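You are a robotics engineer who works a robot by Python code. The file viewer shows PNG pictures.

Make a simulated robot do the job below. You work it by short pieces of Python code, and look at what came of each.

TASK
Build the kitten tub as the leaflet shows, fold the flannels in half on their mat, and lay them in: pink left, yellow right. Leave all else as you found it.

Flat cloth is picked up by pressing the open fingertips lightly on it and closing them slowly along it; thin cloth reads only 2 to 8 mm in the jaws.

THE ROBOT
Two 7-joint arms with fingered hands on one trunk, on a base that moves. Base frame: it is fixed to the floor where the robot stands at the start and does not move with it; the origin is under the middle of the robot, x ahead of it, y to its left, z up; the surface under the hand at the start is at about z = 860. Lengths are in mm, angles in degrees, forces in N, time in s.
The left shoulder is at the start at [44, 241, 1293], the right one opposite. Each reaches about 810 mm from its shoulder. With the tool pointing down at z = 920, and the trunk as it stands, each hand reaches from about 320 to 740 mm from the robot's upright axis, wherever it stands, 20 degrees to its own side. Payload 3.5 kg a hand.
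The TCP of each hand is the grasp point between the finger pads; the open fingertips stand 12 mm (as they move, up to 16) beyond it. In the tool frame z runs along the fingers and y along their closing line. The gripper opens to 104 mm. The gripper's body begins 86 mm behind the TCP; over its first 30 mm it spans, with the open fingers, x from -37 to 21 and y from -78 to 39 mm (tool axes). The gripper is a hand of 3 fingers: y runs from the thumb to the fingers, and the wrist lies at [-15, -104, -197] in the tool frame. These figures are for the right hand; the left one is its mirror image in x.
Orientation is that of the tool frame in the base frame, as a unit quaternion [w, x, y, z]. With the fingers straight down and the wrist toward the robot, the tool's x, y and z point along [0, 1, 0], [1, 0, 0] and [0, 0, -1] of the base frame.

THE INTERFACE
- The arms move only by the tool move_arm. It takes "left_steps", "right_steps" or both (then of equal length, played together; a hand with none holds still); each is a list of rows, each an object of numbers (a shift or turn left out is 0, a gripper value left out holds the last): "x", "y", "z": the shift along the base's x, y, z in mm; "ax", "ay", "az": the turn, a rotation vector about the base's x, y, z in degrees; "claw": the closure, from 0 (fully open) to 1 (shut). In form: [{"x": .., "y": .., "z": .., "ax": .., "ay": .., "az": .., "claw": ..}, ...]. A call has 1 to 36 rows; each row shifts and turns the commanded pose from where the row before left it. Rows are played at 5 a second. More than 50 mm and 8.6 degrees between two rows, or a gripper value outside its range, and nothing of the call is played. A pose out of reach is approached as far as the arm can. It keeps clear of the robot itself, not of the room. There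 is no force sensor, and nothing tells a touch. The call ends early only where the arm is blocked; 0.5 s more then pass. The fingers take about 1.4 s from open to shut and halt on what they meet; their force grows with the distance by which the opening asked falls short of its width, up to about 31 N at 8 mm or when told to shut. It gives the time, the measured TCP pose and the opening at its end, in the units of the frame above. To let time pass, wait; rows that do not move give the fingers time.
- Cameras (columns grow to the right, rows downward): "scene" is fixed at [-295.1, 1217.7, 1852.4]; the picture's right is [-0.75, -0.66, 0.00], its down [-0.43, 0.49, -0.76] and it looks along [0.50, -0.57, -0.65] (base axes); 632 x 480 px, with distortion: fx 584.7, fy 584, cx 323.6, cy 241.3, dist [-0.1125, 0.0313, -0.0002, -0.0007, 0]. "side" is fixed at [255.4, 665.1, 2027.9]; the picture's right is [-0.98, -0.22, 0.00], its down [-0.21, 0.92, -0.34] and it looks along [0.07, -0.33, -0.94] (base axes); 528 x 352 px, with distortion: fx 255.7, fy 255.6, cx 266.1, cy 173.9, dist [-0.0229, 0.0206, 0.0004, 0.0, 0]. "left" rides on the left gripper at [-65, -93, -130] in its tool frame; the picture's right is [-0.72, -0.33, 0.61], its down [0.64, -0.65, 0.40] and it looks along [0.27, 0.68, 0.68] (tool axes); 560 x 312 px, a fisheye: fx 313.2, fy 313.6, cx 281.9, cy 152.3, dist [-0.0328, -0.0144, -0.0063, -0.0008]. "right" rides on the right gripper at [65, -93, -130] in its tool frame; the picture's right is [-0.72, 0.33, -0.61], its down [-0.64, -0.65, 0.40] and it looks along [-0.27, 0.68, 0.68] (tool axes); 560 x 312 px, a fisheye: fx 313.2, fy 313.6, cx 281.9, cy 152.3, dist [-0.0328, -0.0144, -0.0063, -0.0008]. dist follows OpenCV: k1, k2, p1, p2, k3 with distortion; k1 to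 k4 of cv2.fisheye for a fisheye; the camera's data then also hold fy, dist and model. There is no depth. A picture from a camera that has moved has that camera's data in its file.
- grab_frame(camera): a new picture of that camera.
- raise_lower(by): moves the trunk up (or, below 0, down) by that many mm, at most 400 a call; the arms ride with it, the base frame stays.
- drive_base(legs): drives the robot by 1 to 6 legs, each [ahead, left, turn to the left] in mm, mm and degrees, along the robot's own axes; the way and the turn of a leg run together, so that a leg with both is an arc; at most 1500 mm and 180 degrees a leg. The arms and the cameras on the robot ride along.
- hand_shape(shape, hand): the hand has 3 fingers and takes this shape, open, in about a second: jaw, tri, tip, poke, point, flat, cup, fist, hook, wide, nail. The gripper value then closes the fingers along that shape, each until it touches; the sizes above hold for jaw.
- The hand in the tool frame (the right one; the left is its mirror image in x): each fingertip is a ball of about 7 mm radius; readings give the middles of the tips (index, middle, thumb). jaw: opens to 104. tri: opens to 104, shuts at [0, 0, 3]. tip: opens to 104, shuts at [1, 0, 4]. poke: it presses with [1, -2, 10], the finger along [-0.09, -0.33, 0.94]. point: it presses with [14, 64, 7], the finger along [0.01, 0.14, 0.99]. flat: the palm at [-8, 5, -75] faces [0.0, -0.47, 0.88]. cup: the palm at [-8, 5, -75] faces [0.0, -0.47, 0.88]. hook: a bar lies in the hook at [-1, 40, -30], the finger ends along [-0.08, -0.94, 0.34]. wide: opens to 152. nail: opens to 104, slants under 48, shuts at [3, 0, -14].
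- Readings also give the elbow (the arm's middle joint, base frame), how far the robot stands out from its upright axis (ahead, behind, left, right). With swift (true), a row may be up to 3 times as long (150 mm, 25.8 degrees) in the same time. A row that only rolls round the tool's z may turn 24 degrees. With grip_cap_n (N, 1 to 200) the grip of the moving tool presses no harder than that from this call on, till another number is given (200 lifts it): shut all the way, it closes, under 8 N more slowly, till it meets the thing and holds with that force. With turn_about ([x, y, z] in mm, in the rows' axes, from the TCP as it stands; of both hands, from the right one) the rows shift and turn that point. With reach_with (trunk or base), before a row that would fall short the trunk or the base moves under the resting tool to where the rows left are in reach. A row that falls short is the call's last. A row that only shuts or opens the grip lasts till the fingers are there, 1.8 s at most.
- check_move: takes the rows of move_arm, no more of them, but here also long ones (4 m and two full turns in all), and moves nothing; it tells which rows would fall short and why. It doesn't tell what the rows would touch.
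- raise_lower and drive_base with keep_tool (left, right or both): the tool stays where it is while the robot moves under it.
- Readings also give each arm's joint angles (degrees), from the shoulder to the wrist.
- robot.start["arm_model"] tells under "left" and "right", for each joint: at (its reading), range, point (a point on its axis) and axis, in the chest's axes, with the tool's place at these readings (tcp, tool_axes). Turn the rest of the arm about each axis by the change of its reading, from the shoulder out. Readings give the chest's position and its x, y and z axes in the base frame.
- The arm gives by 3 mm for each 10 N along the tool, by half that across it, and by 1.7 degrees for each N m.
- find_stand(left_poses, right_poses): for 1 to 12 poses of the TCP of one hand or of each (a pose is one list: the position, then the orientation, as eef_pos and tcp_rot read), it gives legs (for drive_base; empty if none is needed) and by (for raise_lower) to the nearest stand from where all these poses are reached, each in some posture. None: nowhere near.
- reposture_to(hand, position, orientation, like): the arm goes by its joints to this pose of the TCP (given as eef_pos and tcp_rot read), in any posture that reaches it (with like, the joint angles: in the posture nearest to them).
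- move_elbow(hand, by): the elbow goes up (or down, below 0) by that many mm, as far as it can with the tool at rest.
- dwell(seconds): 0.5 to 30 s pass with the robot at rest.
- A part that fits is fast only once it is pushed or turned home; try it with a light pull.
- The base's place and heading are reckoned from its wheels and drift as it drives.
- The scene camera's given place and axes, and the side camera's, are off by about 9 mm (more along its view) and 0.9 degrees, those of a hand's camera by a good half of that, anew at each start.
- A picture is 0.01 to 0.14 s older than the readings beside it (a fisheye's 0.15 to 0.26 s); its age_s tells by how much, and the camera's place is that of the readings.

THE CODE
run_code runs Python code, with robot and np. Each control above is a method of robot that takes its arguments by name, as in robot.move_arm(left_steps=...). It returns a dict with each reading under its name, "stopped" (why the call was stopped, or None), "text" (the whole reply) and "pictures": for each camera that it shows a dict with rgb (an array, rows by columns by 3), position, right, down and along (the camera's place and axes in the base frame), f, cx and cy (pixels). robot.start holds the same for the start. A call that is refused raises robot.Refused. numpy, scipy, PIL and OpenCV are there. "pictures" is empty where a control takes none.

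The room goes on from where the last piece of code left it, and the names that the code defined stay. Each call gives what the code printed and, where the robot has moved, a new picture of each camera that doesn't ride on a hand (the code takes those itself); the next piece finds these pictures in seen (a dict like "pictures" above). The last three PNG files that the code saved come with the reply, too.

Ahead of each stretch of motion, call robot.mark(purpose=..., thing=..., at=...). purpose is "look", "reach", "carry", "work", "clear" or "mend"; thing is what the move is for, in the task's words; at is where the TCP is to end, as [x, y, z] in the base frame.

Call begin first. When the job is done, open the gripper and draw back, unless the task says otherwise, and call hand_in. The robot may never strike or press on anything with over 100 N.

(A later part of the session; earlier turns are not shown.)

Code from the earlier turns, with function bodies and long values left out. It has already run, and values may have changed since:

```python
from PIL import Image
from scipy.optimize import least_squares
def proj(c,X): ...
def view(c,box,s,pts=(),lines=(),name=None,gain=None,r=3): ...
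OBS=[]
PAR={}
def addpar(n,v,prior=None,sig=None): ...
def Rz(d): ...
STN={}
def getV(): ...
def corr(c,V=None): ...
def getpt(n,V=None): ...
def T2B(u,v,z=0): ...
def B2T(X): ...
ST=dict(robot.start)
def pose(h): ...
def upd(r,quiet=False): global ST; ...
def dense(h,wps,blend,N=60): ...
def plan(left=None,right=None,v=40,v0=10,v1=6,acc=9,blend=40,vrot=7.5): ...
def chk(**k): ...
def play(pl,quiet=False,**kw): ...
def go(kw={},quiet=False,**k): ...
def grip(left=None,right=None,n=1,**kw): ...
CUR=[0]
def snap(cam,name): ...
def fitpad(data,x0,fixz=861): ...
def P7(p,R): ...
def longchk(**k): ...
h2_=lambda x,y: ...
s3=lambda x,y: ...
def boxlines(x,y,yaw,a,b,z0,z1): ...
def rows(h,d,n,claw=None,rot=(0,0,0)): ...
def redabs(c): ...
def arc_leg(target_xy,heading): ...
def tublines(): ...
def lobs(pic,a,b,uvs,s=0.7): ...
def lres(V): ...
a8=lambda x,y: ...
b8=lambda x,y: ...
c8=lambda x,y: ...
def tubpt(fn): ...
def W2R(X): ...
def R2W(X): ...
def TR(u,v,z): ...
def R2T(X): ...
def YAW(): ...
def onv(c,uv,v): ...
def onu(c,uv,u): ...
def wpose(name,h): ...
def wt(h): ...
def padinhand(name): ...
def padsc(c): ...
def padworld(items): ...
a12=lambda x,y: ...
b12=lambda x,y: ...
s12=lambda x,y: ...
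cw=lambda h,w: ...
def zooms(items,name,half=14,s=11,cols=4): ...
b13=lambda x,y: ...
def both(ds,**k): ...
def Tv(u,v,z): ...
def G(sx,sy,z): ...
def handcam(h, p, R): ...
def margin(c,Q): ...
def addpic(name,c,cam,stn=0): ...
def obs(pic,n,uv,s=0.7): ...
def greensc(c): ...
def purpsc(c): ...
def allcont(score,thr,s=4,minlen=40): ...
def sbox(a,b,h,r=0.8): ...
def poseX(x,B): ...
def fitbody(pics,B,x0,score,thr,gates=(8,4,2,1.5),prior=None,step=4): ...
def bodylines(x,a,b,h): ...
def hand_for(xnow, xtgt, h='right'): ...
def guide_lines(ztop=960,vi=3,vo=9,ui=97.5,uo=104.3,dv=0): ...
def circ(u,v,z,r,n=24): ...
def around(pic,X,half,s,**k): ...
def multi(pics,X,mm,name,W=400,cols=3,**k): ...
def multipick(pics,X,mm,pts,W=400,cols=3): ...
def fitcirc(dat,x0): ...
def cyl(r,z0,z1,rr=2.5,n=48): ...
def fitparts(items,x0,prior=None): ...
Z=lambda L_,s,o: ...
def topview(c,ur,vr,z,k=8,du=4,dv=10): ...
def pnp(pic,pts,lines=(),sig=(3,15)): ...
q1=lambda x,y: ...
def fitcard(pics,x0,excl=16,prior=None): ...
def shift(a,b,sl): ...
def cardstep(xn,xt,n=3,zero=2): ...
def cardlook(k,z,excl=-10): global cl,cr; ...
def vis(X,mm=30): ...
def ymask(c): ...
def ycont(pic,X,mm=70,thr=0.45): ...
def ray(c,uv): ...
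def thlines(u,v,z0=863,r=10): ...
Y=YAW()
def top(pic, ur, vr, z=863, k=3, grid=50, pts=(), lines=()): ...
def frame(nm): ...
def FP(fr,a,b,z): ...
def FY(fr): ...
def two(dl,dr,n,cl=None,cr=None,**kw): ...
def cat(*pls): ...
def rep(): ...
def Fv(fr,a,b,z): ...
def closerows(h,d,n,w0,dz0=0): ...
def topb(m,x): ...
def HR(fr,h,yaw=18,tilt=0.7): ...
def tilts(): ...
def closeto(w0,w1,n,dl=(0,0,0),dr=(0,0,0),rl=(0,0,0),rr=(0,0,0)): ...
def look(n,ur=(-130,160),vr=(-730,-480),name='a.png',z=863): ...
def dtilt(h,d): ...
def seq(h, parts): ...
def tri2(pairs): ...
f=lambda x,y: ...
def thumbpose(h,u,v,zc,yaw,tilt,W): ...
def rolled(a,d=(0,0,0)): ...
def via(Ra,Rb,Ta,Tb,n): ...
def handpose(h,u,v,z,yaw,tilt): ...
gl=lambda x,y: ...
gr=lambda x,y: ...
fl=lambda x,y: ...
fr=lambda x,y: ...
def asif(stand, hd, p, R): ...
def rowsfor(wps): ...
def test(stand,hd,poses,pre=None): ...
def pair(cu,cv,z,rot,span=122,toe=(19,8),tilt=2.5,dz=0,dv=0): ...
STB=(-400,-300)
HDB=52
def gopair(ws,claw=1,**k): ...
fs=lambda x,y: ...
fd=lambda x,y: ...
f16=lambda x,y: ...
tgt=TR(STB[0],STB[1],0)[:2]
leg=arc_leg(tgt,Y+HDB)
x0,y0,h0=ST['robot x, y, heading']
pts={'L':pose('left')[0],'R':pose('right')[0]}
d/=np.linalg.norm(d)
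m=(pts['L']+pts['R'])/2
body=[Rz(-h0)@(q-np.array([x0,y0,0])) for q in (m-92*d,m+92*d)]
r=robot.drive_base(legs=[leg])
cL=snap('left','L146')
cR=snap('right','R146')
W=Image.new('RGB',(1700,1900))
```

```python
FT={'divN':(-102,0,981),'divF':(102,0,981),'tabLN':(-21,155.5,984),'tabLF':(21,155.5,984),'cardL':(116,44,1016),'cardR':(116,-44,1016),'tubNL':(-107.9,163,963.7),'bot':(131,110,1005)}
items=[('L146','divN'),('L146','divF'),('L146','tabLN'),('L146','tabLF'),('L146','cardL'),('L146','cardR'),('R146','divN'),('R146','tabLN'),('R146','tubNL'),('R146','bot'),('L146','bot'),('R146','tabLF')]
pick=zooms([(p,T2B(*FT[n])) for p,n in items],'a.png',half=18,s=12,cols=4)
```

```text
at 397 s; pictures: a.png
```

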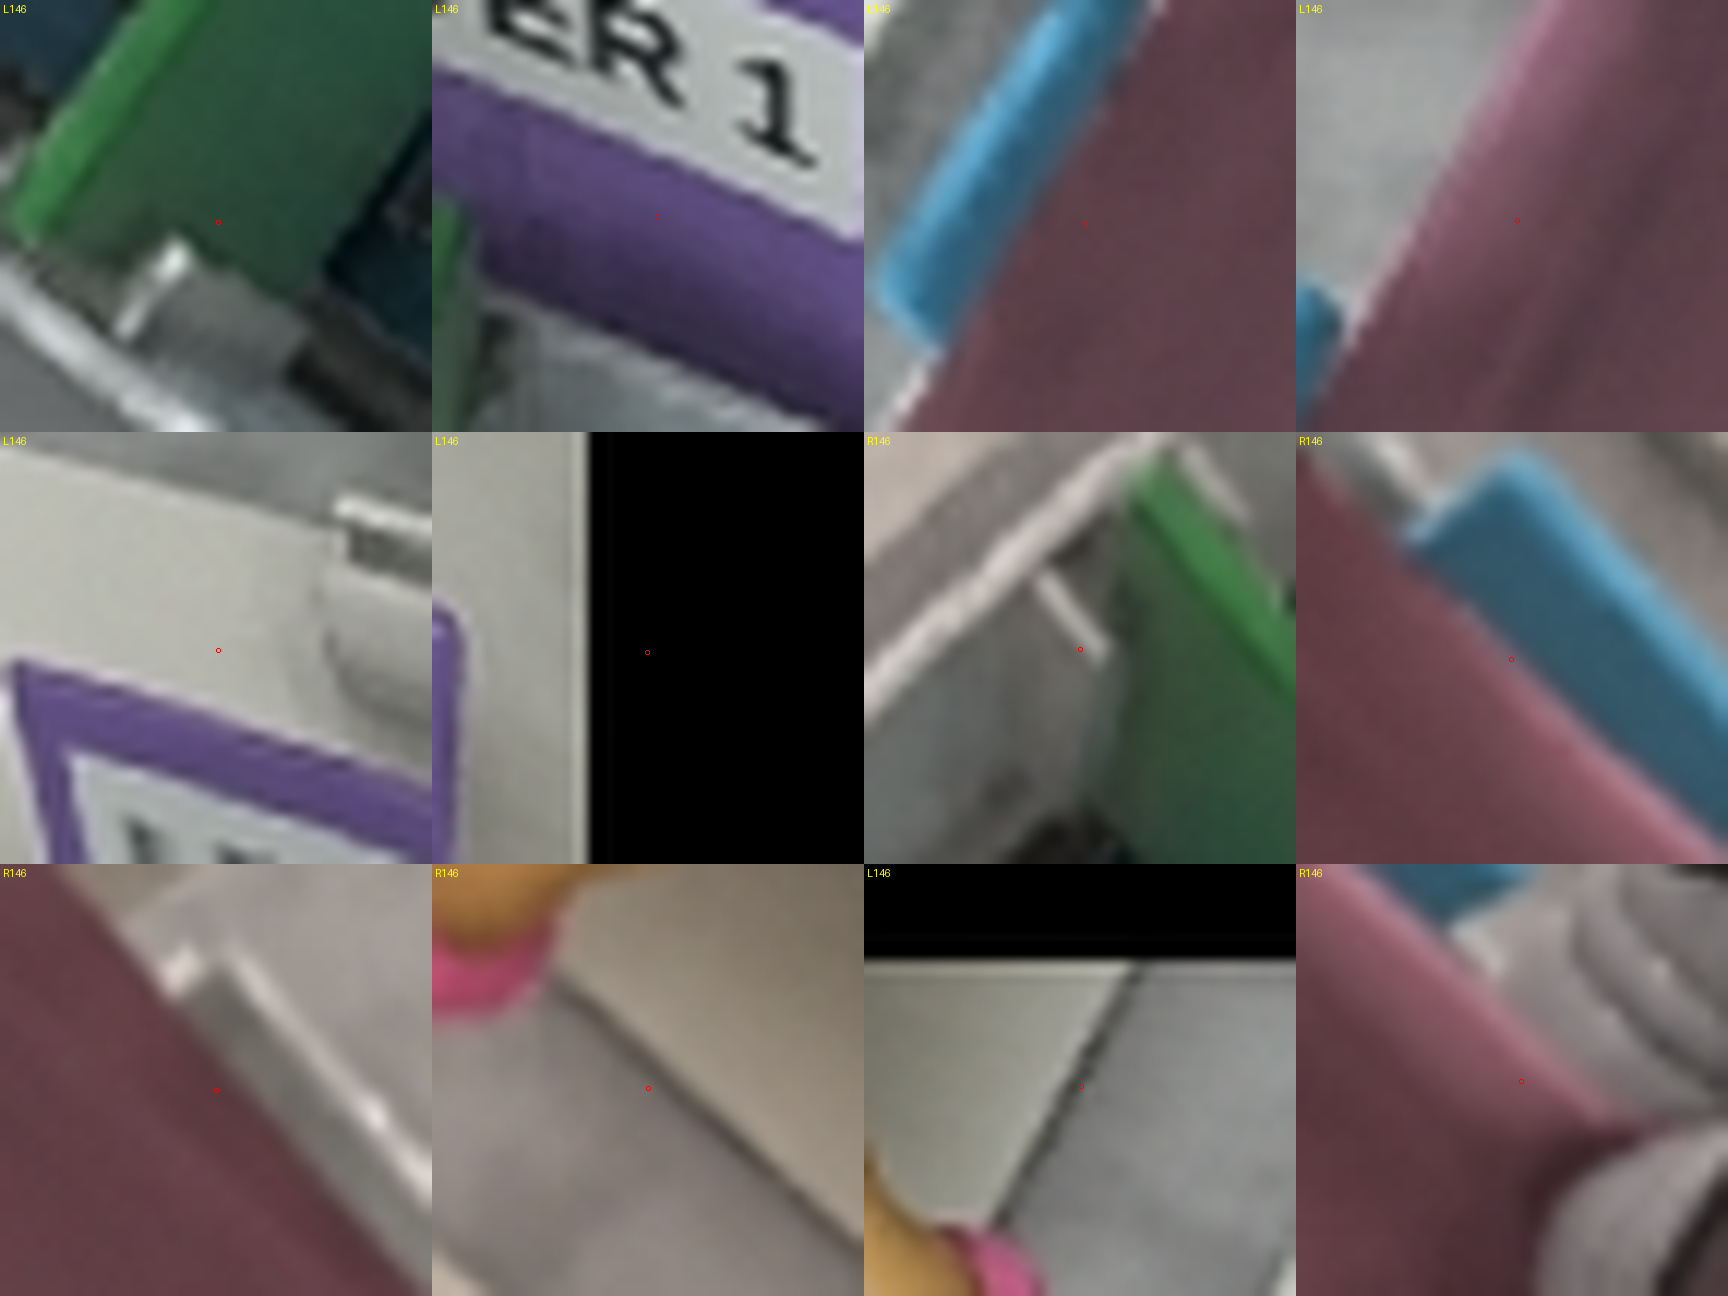

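```python
def fitstn(k,ob):
    V0=getV()
    def res(x):
        V=dict(V0); V['stn%d'%k]=x
        return np.concatenate([proj(corr(p,V),T2B(*FT[n]))-uv for p,n,uv in ob])
    s=least_squares(res,PAR['stn%d'%k]['v'].astype(float),loss='soft_l1',f_scale=1.0)
    PAR['stn%d'%k]['v']=s.x.copy()
    print('stn',s.x.round(2))
    for (p,n,uv),e in zip(ob,res(s.x).reshape(-1,2)): print(p,n,e.round(1),end='; ')
g=lambda x,y:np.array([x/3-0.5,y/3-0.5])
ob=[('L146','divN',pick(0,22,228)),('L146','divF',pick(1,445,205)),('L146','tabLN',pick(2,885,280)),('L146','tabLF',g(1087,256)),('L146','cardL',pick(4,14,662)),('L146','cardR',pick(5,455,608)),('L146','bot',g(1280,38)),
    ('R146','divN',pick(6,1145,472)),('R146','tabLN',pick(7,1520,458)),('R146','tabLF',g(793,527)),('R146','tubNL',pick(8,205,925)),('R146','bot',g(970,791))]
fitstn(3,ob)
Y=YAW(); print('\nY',Y, PAR['stn2']['v']); rep()
bx,by,bh=ST['robot x, y, heading']; print(R2T(np.array([bx,by,0])),bh-Y)
print('bot',tri2([('L146',g(1280,38)),('R146',g(970,791))]),'divN',tri2([('L146',ob[0][2]),('R146',ob[7][2])]))
```

```text
stn [-2.9 -2.6 -2.1]
L146 divN [ 0.5 -1.4]; L146 divF [-0.3 -0.4]; L146 tabLN [0.8 0.1]; L146 tabLF [ 0.5 -1.3]; L146 cardL [-2.7 -0.1]; L146 cardR [-1.7  0.1]; L146 bot [2.7 0.9]; R146 divN [-0.6 -0.9]; R146 tabLN [-1.1  0. ]; R146 tabLF [-1.  -0.3]; R146 tubNL [0.6 0.5]; R146 bot [-1.5  0.3]; 
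Y 10.25148714184453 [-4.1 -2.2 -0.9]
left [-120.    26.4 1125.2] w 5.1 tips z [1121.4 1124.4 1125.8] [[-7.8, 9.6, 3.8], [11.2, 5.3, 0.8], [-0.9, -2.5, -0.6]]
right [   1.7   26.7 1126.1] w 3.3 tips z [1122.8 1124.2 1124.8] [[8.0, 5.6, 3.3], [-10.1, 6.8, 1.9], [-0.3, -3.9, 1.3]]
[-399.9 -306.3    0. ] 52.24851285815547
bot (array([140.7, 121.1, 994.6]), 1.1) divN (array([-103.9,    4.1,  966.5]), 0.0)
at 397 s; pictures: none, as the robot has not moved
```

```python
cS=snap('scene','S147'); cD=snap('side','D147')
W=Image.new('RGB',(1800,1000))
W.paste(view(cS,(355,140,465,245),9),(0,0)); W.paste(view(cD,(240,120,320,210),10),(1000,0))
W.save('a.png')
print('far top-layer corner',tri2([('L146',g(1385,268)),('R146',g(752,800))]))
print('far lower-layer corner on v=26',onv(corr('R146'),g(667,825),26.5))
print('near corner',tri2([('L146',g(1030,833)),('R146',g(229,300))]), tri2([('L146',g(1062,822)),('R146',g(248,355))]))
print('near crease end',onv(corr('L146'),g(778,743),26.5),'far crease end',onv(corr('R146'),g(912,718),26.5))
```

```text
far top-layer corner (array([ 60.5,  46.9, 989. ]), 9.4)
far lower-layer corner on v=26 [ 43.9  26.5 996.6]
near corner (array([-151.3,   22.4, 1019.5]), 2.7) (array([-156.6,   42.3,  959.6]), 2.9)
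near crease end [-146.4   26.5 1120.2] far crease end [  27.9   26.5 1119. ]
at 397 s; pictures: a.png
```

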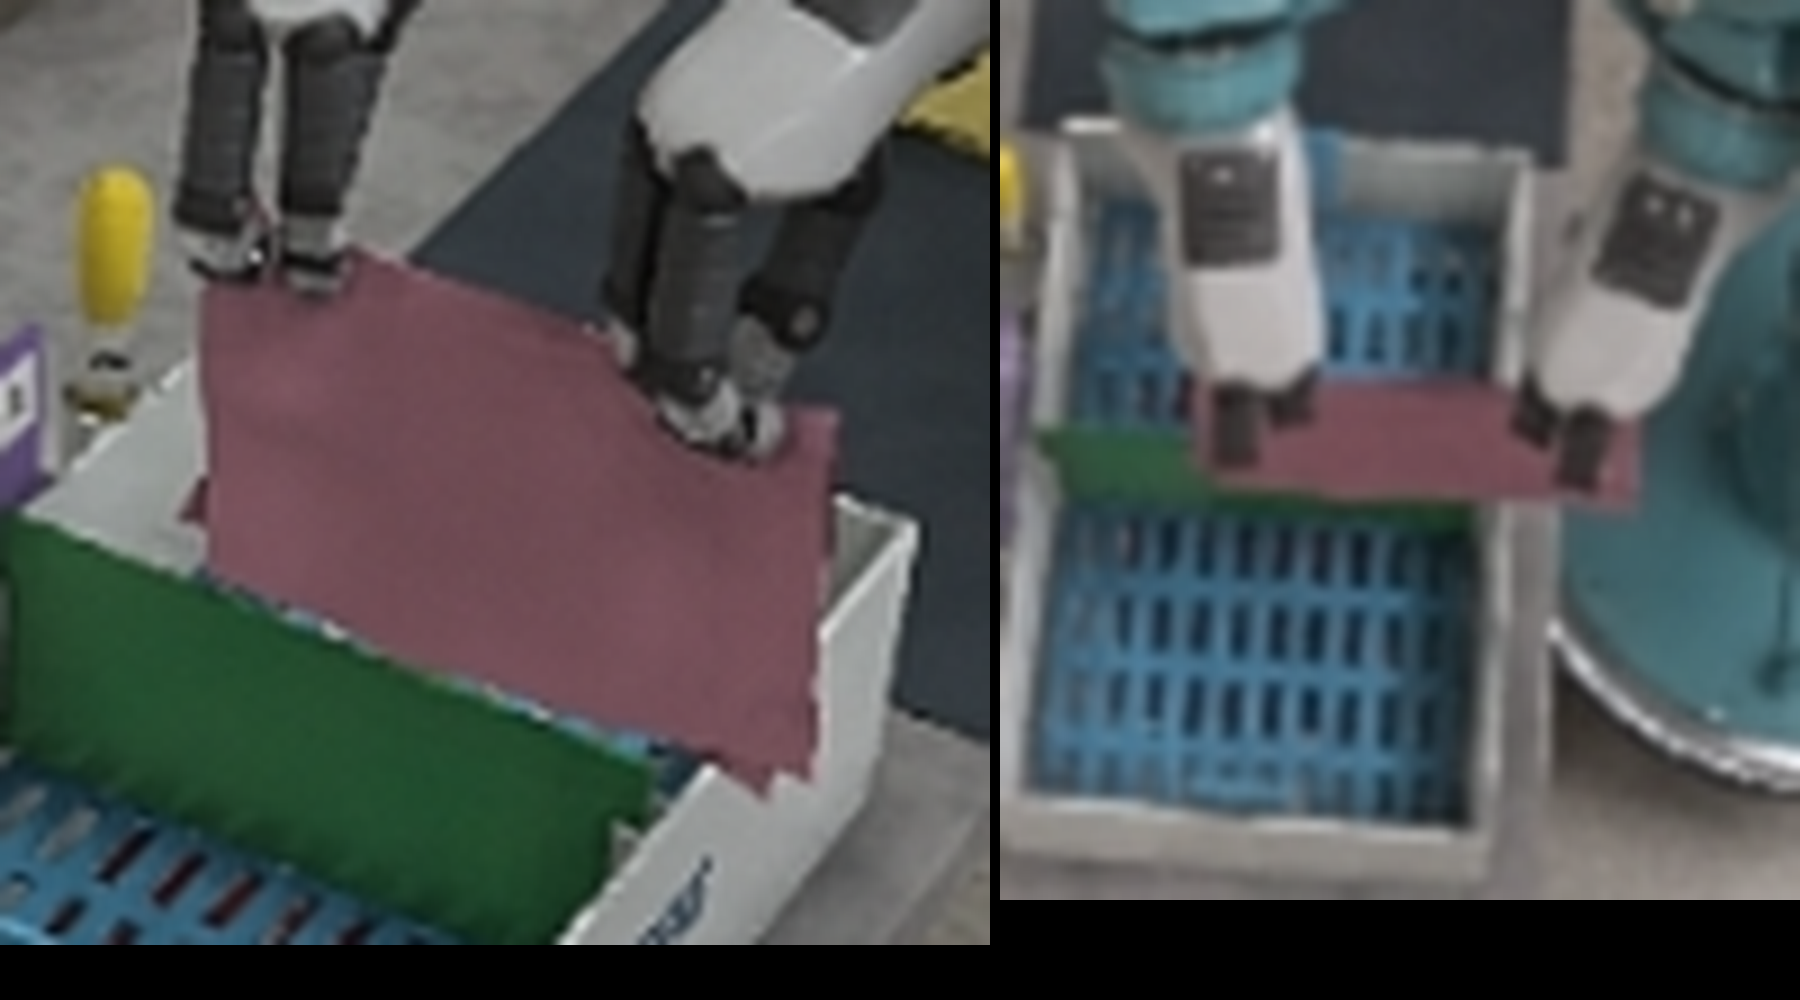

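```python
fs=lambda x,y:(355+x/9-0.5,140+y/9-0.5)
print('far lower',tri2([('S147',fs(205,568)),('R146',g(667,825))]))
print('far top',tri2([('S147',fs(180,517)),('R146',g(752,800))]),tri2([('S147',fs(180,517)),('L146',g(1385,268))]))
print('near lower',tri2([('S147',fs(765,800)),('L146',g(1062,822))]),tri2([('S147',fs(765,800)),('R146',g(248,355))]))
print('near top',tri2([('S147',fs(812,783)),('L146',g(1030,833))]),tri2([('S147',fs(812,783)),('R146',g(229,300))]))
print('near crease',tri2([('S147',fs(838,413)),('L146',g(778,743))]),'far crease',tri2([('S147',fs(200,287)),('R146',g(912,718))]))
```

```text
far lower (array([  32.9,   20.2, 1007.1]), 6.8)
far top (array([  37.3,   31.9, 1031.8]), 9.1) (array([  35.1,   22.2, 1021. ]), 1.4)
near lower (array([-144.2,   21.7, 1003.3]), 2.5) (array([-141.4,   25.8, 1005.1]), 1.5)
near top (array([-153. ,   22. , 1013.6]), 0.4) (array([-153.9,   26.3, 1016.9]), 0.9)
near crease (array([-143.9,   21.9, 1125.7]), 0.2) far crease (array([  30.2,   34.3, 1106.6]), 4.4)
at 397 s; pictures: none, as the robot has not moved
```

```python
robot.mark(purpose='carry',thing='pink flannel',at=[float(x) for x in TR(-64,114,920)])
A=[pair(-3,30,1112,90,tilt=2),pair(-3,24,1070,90,tilt=3),pair(-3,16,1032,90,tilt=4)]
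B=[pair(-3,40,1000,90,tilt=6),pair(-3,114,920,90,tilt=13)]
print(robot.check_move(**rowsfor(A+B))['text'][:200])
pl=gopair(A,v=16,v0=6,v1=4,acc=3,blend=18)
print(len(pl['left_steps']))
c=robot.check_move(**pl); print(c['text'][:60])
if c['text'].startswith('every row'):
    r=play(pl); rep()
    def look2(n,name='a.png'):
        cL=snap('left','L%d'%n); cR=snap('right','R%d'%n); cS=snap('scene','S%d'%n); cD=snap('side','D%d'%n)
        W=Image.new('RGB',(1800,1400))
        W.paste(view(cL,(0,0,560,312),1.6),(0,0)); W.paste(view(cR,(0,0,560,312),1.6),(900,0))
        W.paste(view(cS,(305,145,465,305),5.5),(0,510)); W.paste(view(cD,(220,115,320,215),8.8),(900,510))
        W.save(name)
    look2(148)
```

```text
every row is in reach
left fingertips at the last pose, as now bent (base frame): [[259.0, 393.0, 919.0], [241.0, 391.0, 921.0], [251.0, 381.0, 920.0]]
right fingertips at the last pose, as now bent (
11
every row is in reach
left fingertips at the last pose, as n
left [ 267.2  288.5 1031.3] yaw 81.2 z [0.009, 0.063, -0.998] w 5.0 q [86.9, -4.7, -96.5, 90.1, 45.7, -100.9, 112.6]
right [ 387.1  309.8 1030.9] yaw 108.3 z [-0.023, 0.067, -0.997] w 3.3 q [58.1, 43.1, -53.2, 98.3, 67.2, -62.1, -2.0]
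t 400.5 base [-5.5, -88.9, 62.5] chest [8.0, -63.2, 1294.5]
left [ -64.5   16.7 1031.3] w 5.0 tips z [1028.1 1030.9 1031.7] [[-7.8, 9.6, 3.8], [11.2, 5.3, 0.8], [-0.9, -2.5, -0.6]]
right [  57.3   16.3 1030.9] w 3.3 tips z [1028.  1029.5 1029.3] [[8.0, 5.6, 3.3], [-10.1, 6.8, 1.9], [-0.3, -3.9, 1.3]]
at 401 s; pictures: scene, side, a.png
```

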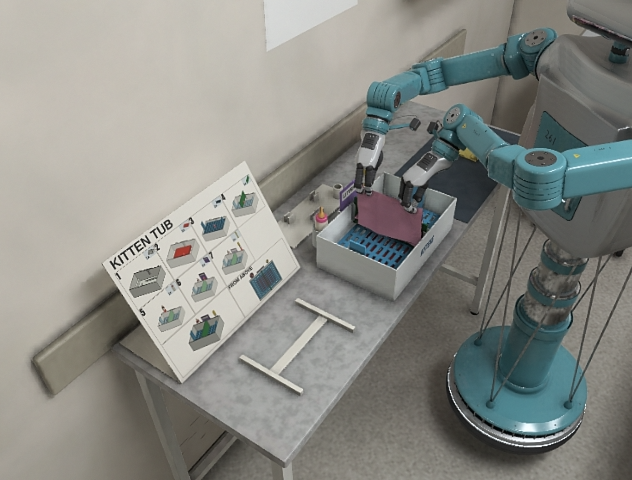

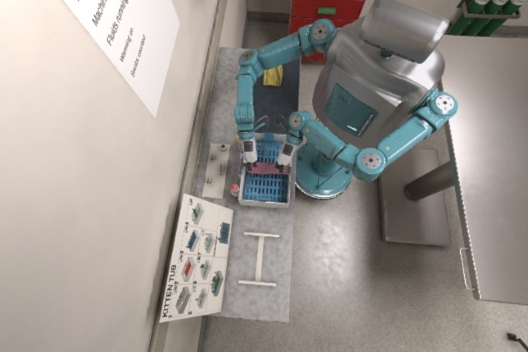

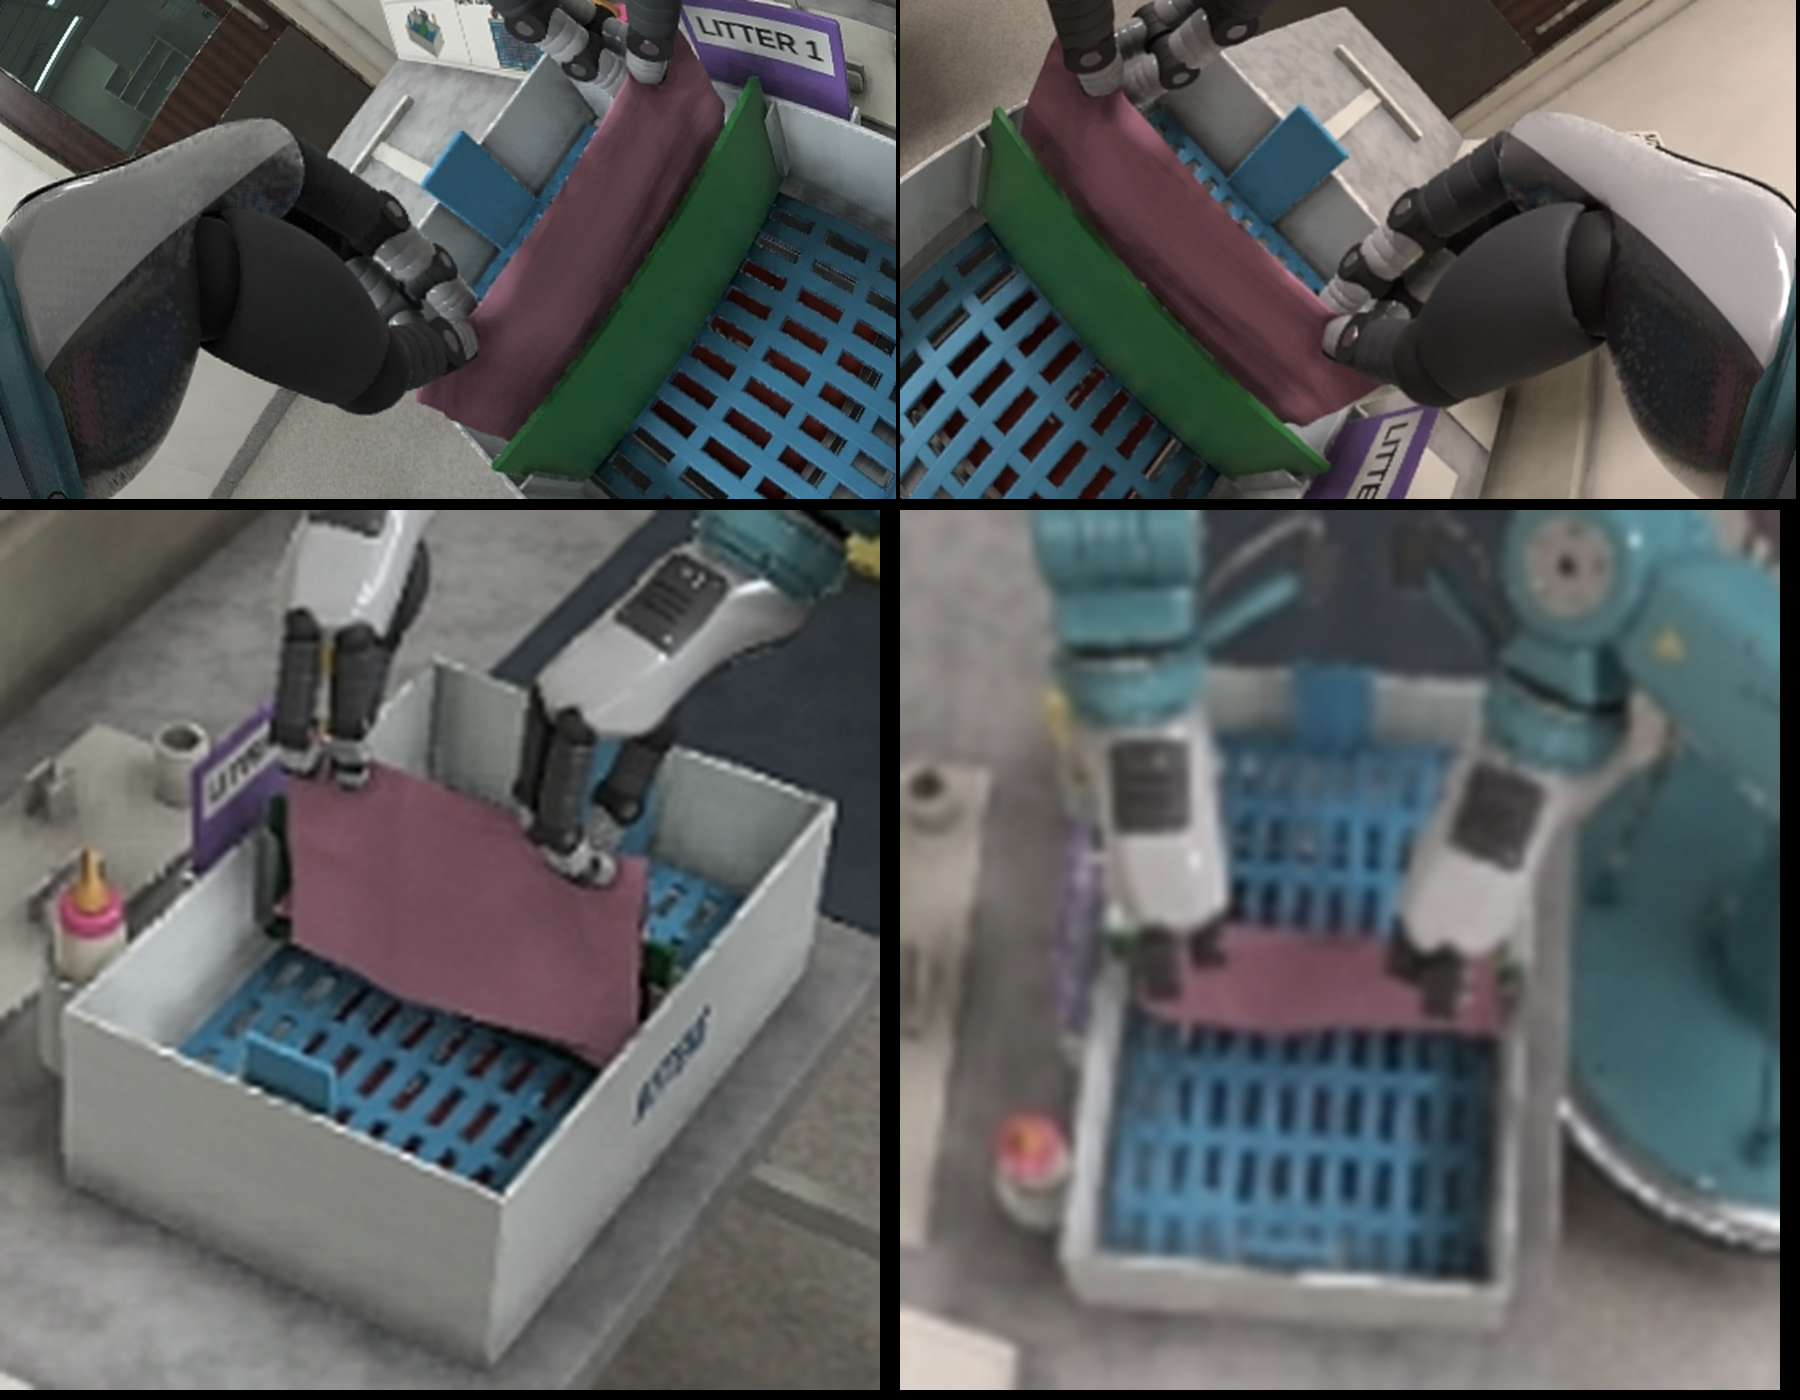

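```python
B=[pair(-2,42,1002,90,tilt=6),pair(-2,113,921,90,tilt=13)]
pl=gopair(B,v=13,v0=7,v1=3,acc=3,blend=18)
print(len(pl['left_steps']))
c=robot.check_move(**pl); print(c['text'][:60])
if c['text'].startswith('every row'):
    r=play(pl); rep(); look2(149)
```

```text
14
every row is in reach
left fingertips at the last pose, as n
left [251.5 382.  922.9] yaw 81.4 z [0.039, 0.224, -0.974] w 5.0 q [73.1, 0.4, -103.1, 77.0, 22.8, -86.9, 109.7]
right [370.9 405.4 920.8] yaw 108.3 z [-0.072, 0.208, -0.976] w 3.3 q [53.0, 24.7, -54.8, 66.6, 68.6, -40.3, -23.3]
t 404.0 base [-5.5, -88.9, 62.5] chest [8.0, -63.1, 1294.1]
left [-63.3 111.5 922.9] w 5.0 tips z [921.4 922.4 922.9] [[-7.8, 9.6, 3.8], [11.5, 4.2, 1.4], [-0.9, -2.5, -0.6]]
right [ 58.4 113.3 920.8] w 3.3 tips z [918.8 920.4 918.7] [[8.0, 5.6, 3.3], [-10.1, 6.8, 1.9], [-0.3, -3.9, 1.3]]
at 404 s; pictures: scene, side, a.png
```

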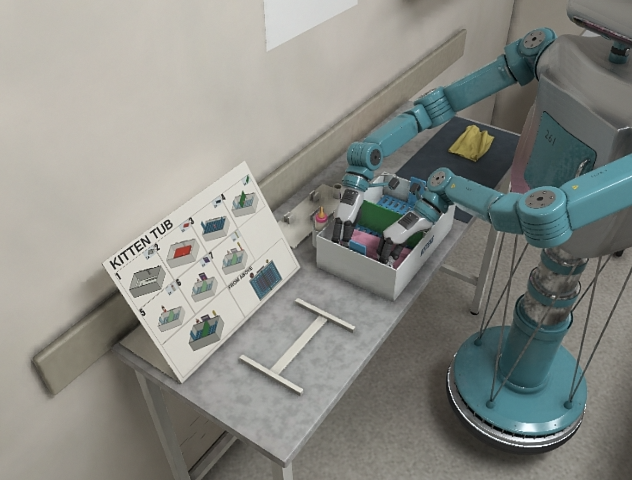

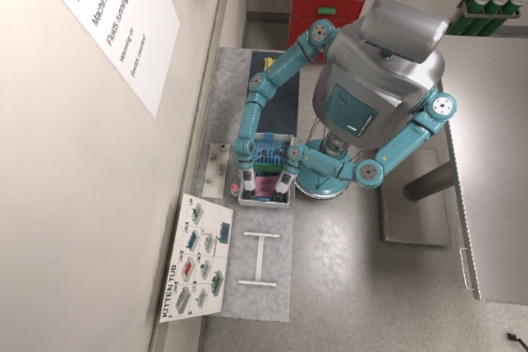

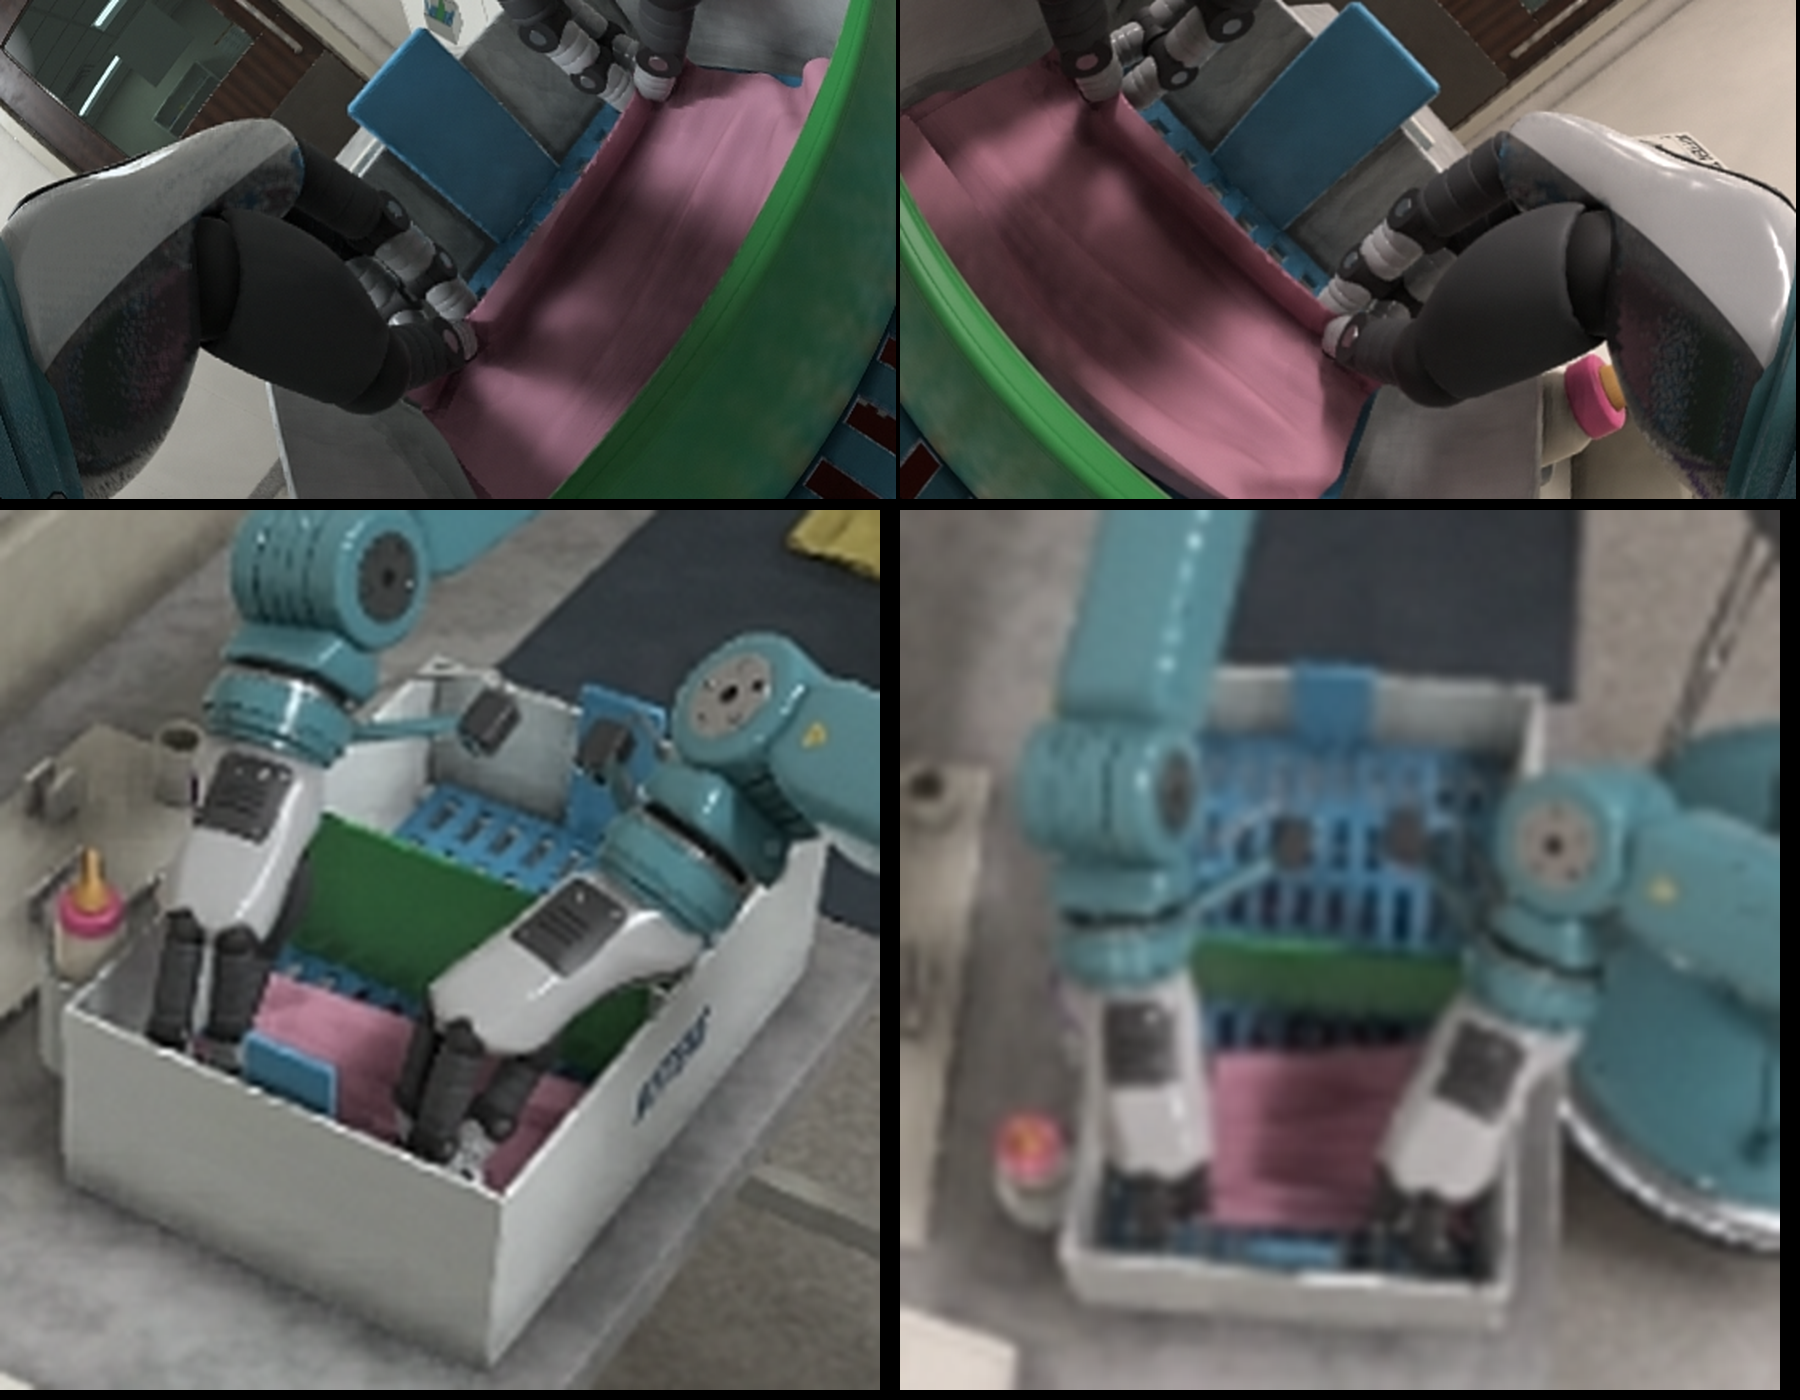

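```python
robot.mark(purpose='clear',thing='pink flannel',at=[float(x) for x in TR(-61,100,968)])
dl=Rz(71)@np.array([1,0,0]); dr=Rz(98)@np.array([1,0,0])
pl=dict(left_steps=seq('left',[(5,Tv(-8*dl[0]+1,-8*dl[1],-2),20,0),(4,Tv(1,-3,46),22,0)]),right_steps=seq('right',[(5,Tv(-8*dr[0]-1,-8*dr[1],0),20,0),(4,Tv(-2,-3,46),22,0)]))
r=play(pl); rep(); look2(150)
```

```text
left [254.7 371.8 968. ] yaw 81.4 z [0.039, 0.224, -0.974] w 20.6 q [77.1, 1.1, -100.4, 83.3, 26.1, -92.7, 108.6]
right [369.9 395.3 966.7] yaw 108.5 z [-0.072, 0.206, -0.976] w 20.7 q [54.5, 29.0, -53.8, 76.6, 65.5, -45.6, -15.1]
t 406.2 base [-5.5, -88.9, 62.5] chest [8.0, -63.4, 1294.9]
left [-61.9 100.9 968. ] w 20.6 tips z [968.2 967.9 960.8] [[-5.7, 17.9, 4.0], [10.6, 17.6, 4.2], [0.0, -19.4, 2.9]]
right [ 55.6 103.5 966.7] w 20.7 tips z [966.3 967.2 959.6] [[5.7, 18.2, 4.5], [-10.5, 17.5, 3.4], [0.1, -18.6, 3.1]]
at 406 s; pictures: scene, side, a.png
```

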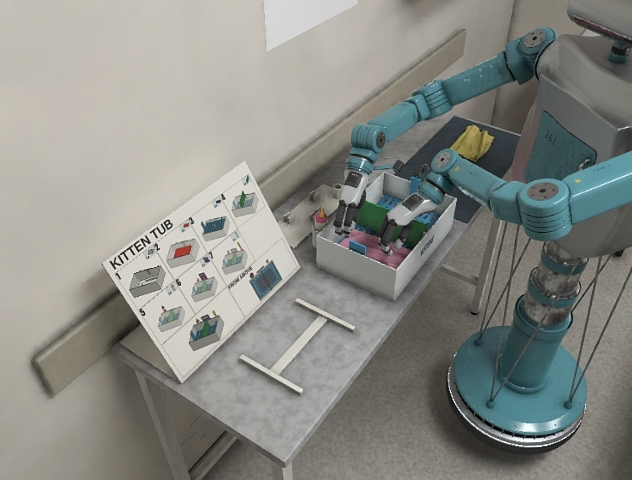

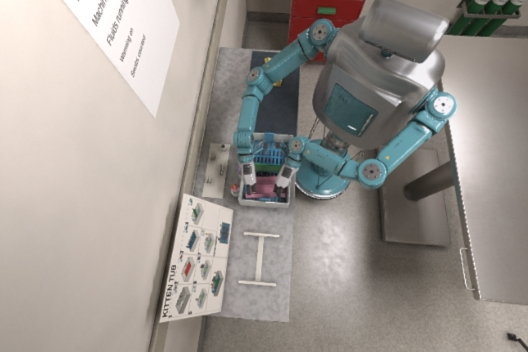

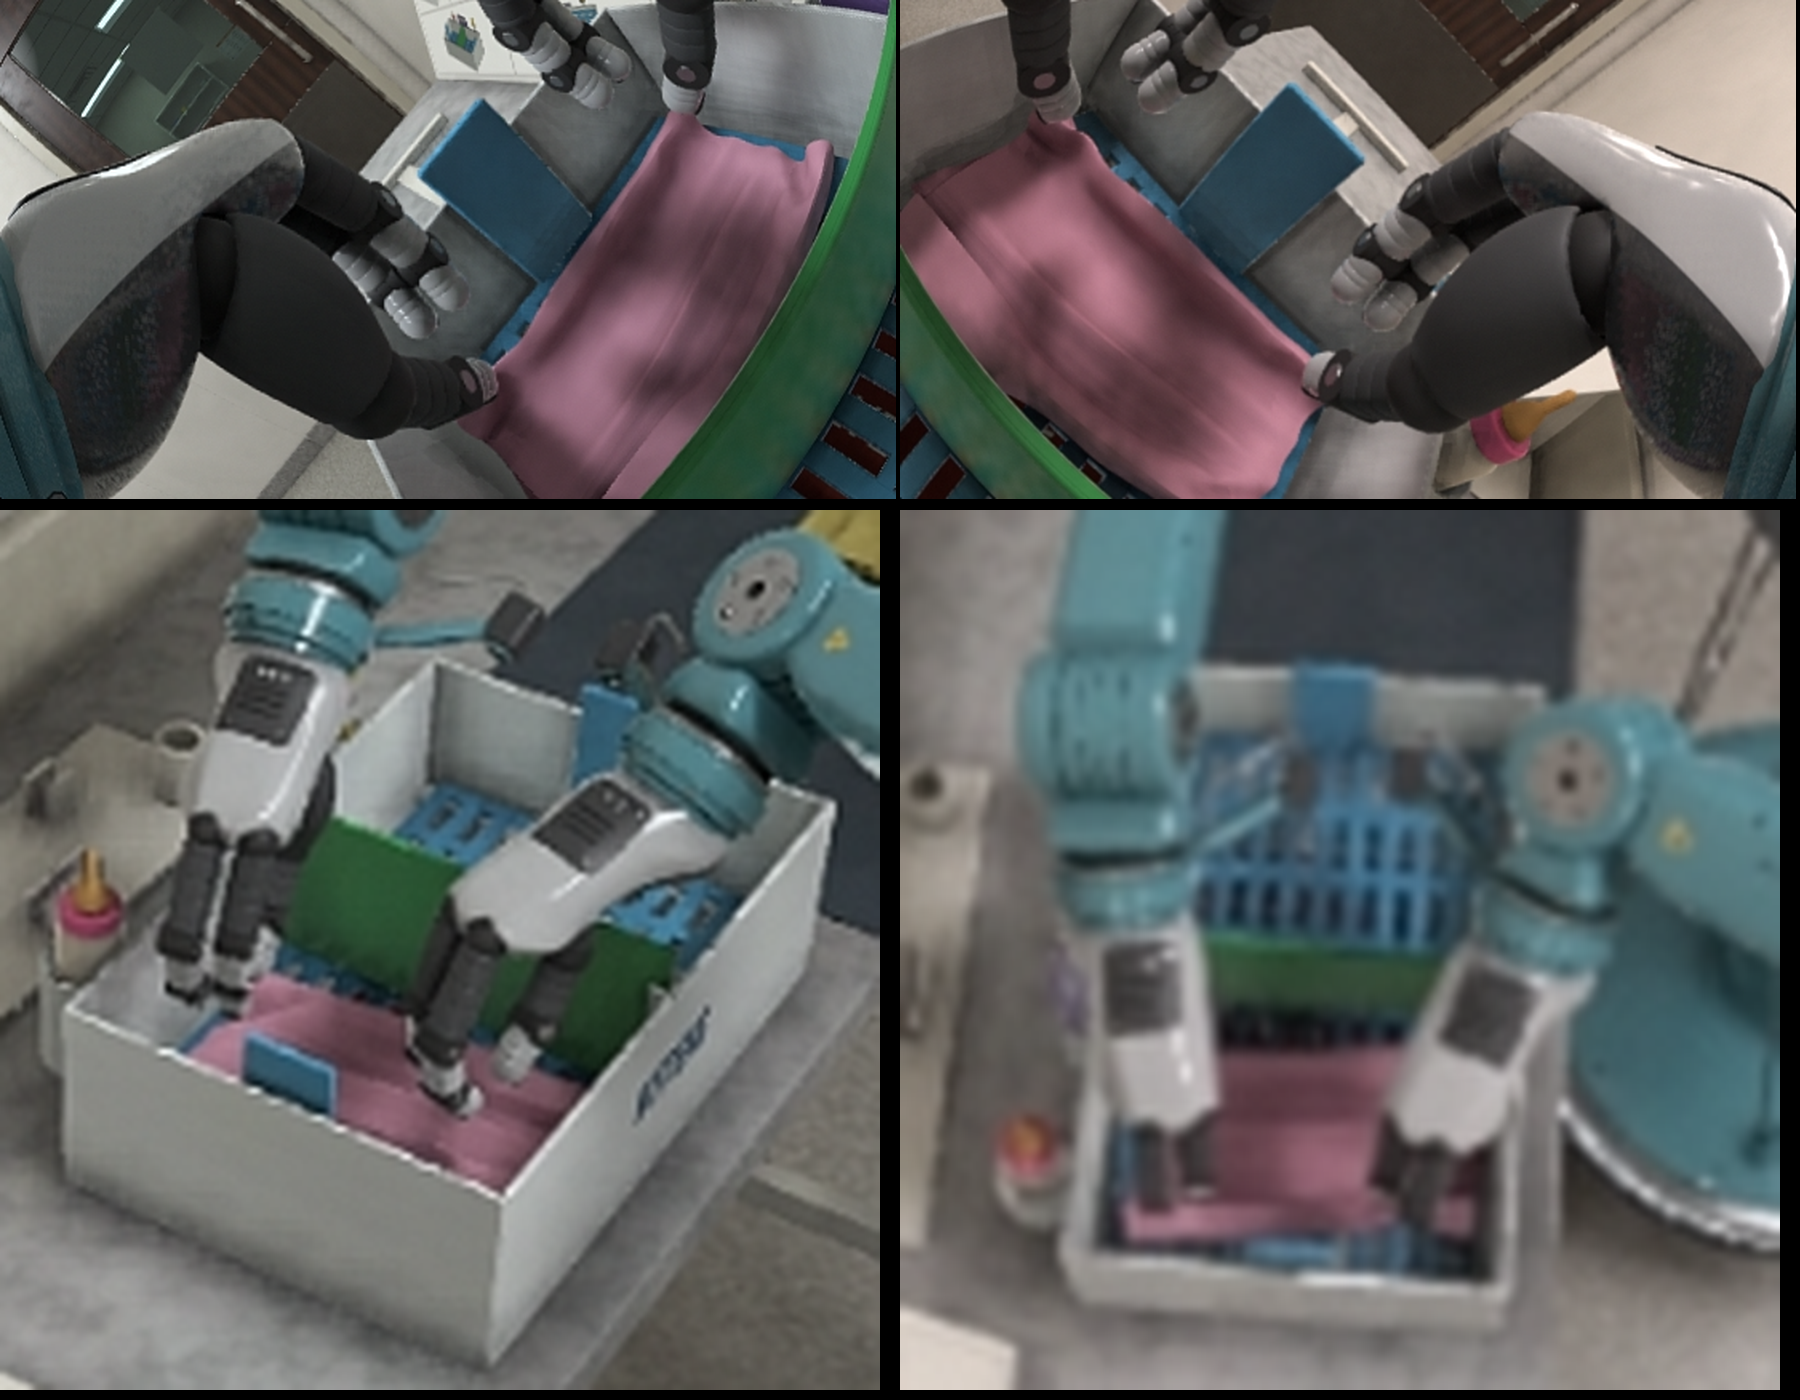

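```python
STC=(-410,-455); HDC=0
bT=R2T(np.array([bx,by,0]))[:2]; hd=bh-Y
cc=bT+(Rz(hd)@np.array([462,-140,0]))[:2]; print(cc)
robot.mark(purpose='clear',thing='pink flannel',at=[float(x) for x in pair(cc[0],cc[1],1075,hd+3)['left'][0]])
ws=[pair(-3,92,1035,90,span=120,tilt=9),pair(-2,45,1072,74,tilt=3),pair(cc[0],cc[1],1075,hd+3,tilt=-1)]
pl=plan(left=[(w['left'][0],w['left'][1],cw('left',26)) for w in ws],right=[(w['right'][0],w['right'][1],cw('right',26)) for w in ws],v=28,v0=10,v1=7,acc=7,blend=35)
print(len(pl['left_steps']))
c=robot.check_move(**pl); print(c['text'][:160])
if c['text'].startswith('every row'):
    r=play(pl); rep(); look2(151)
```

```text
[ -6.4 -26.8]
11
every row is in reach
left fingertips at the last pose, as now bent (base frame): [[293.0, 290.0, 1069.0], [280.0, 302.0, 1069.0], [263.0, 268.0, 1070.0]]
right
left [ 275.7  281.  1073.3] yaw 46.6 z [-0.011, -0.006, -1.0] w 24.3 q [87.8, 5.9, -87.3, 99.2, 49.0, -85.0, 77.7]
right [ 389.9  231.  1076.1] yaw 73.1 z [0.005, -0.007, -1.0] w 23.9 q [57.6, 50.8, -50.3, 125.1, 48.1, -87.1, 48.7]
t 408.9 base [-5.5, -88.9, 62.5] chest [9.6, -63.0, 1294.0]
left [ -57.4    7.8 1073.3] w 24.3 tips z [1069.1 1069.4 1071.1] [[-5.5, 20.4, 3.9], [11.0, 20.2, 3.7], [0.3, -21.7, 2.5]]
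right [  46.   -61.7 1076.1] w 23.9 tips z [1072.3 1071.9 1073. ] [[5.2, 18.8, 3.7], [-11.0, 19.9, 4.2], [0.4, -21.5, 3.2]]
at 409 s; pictures: scene, side, a.png
```

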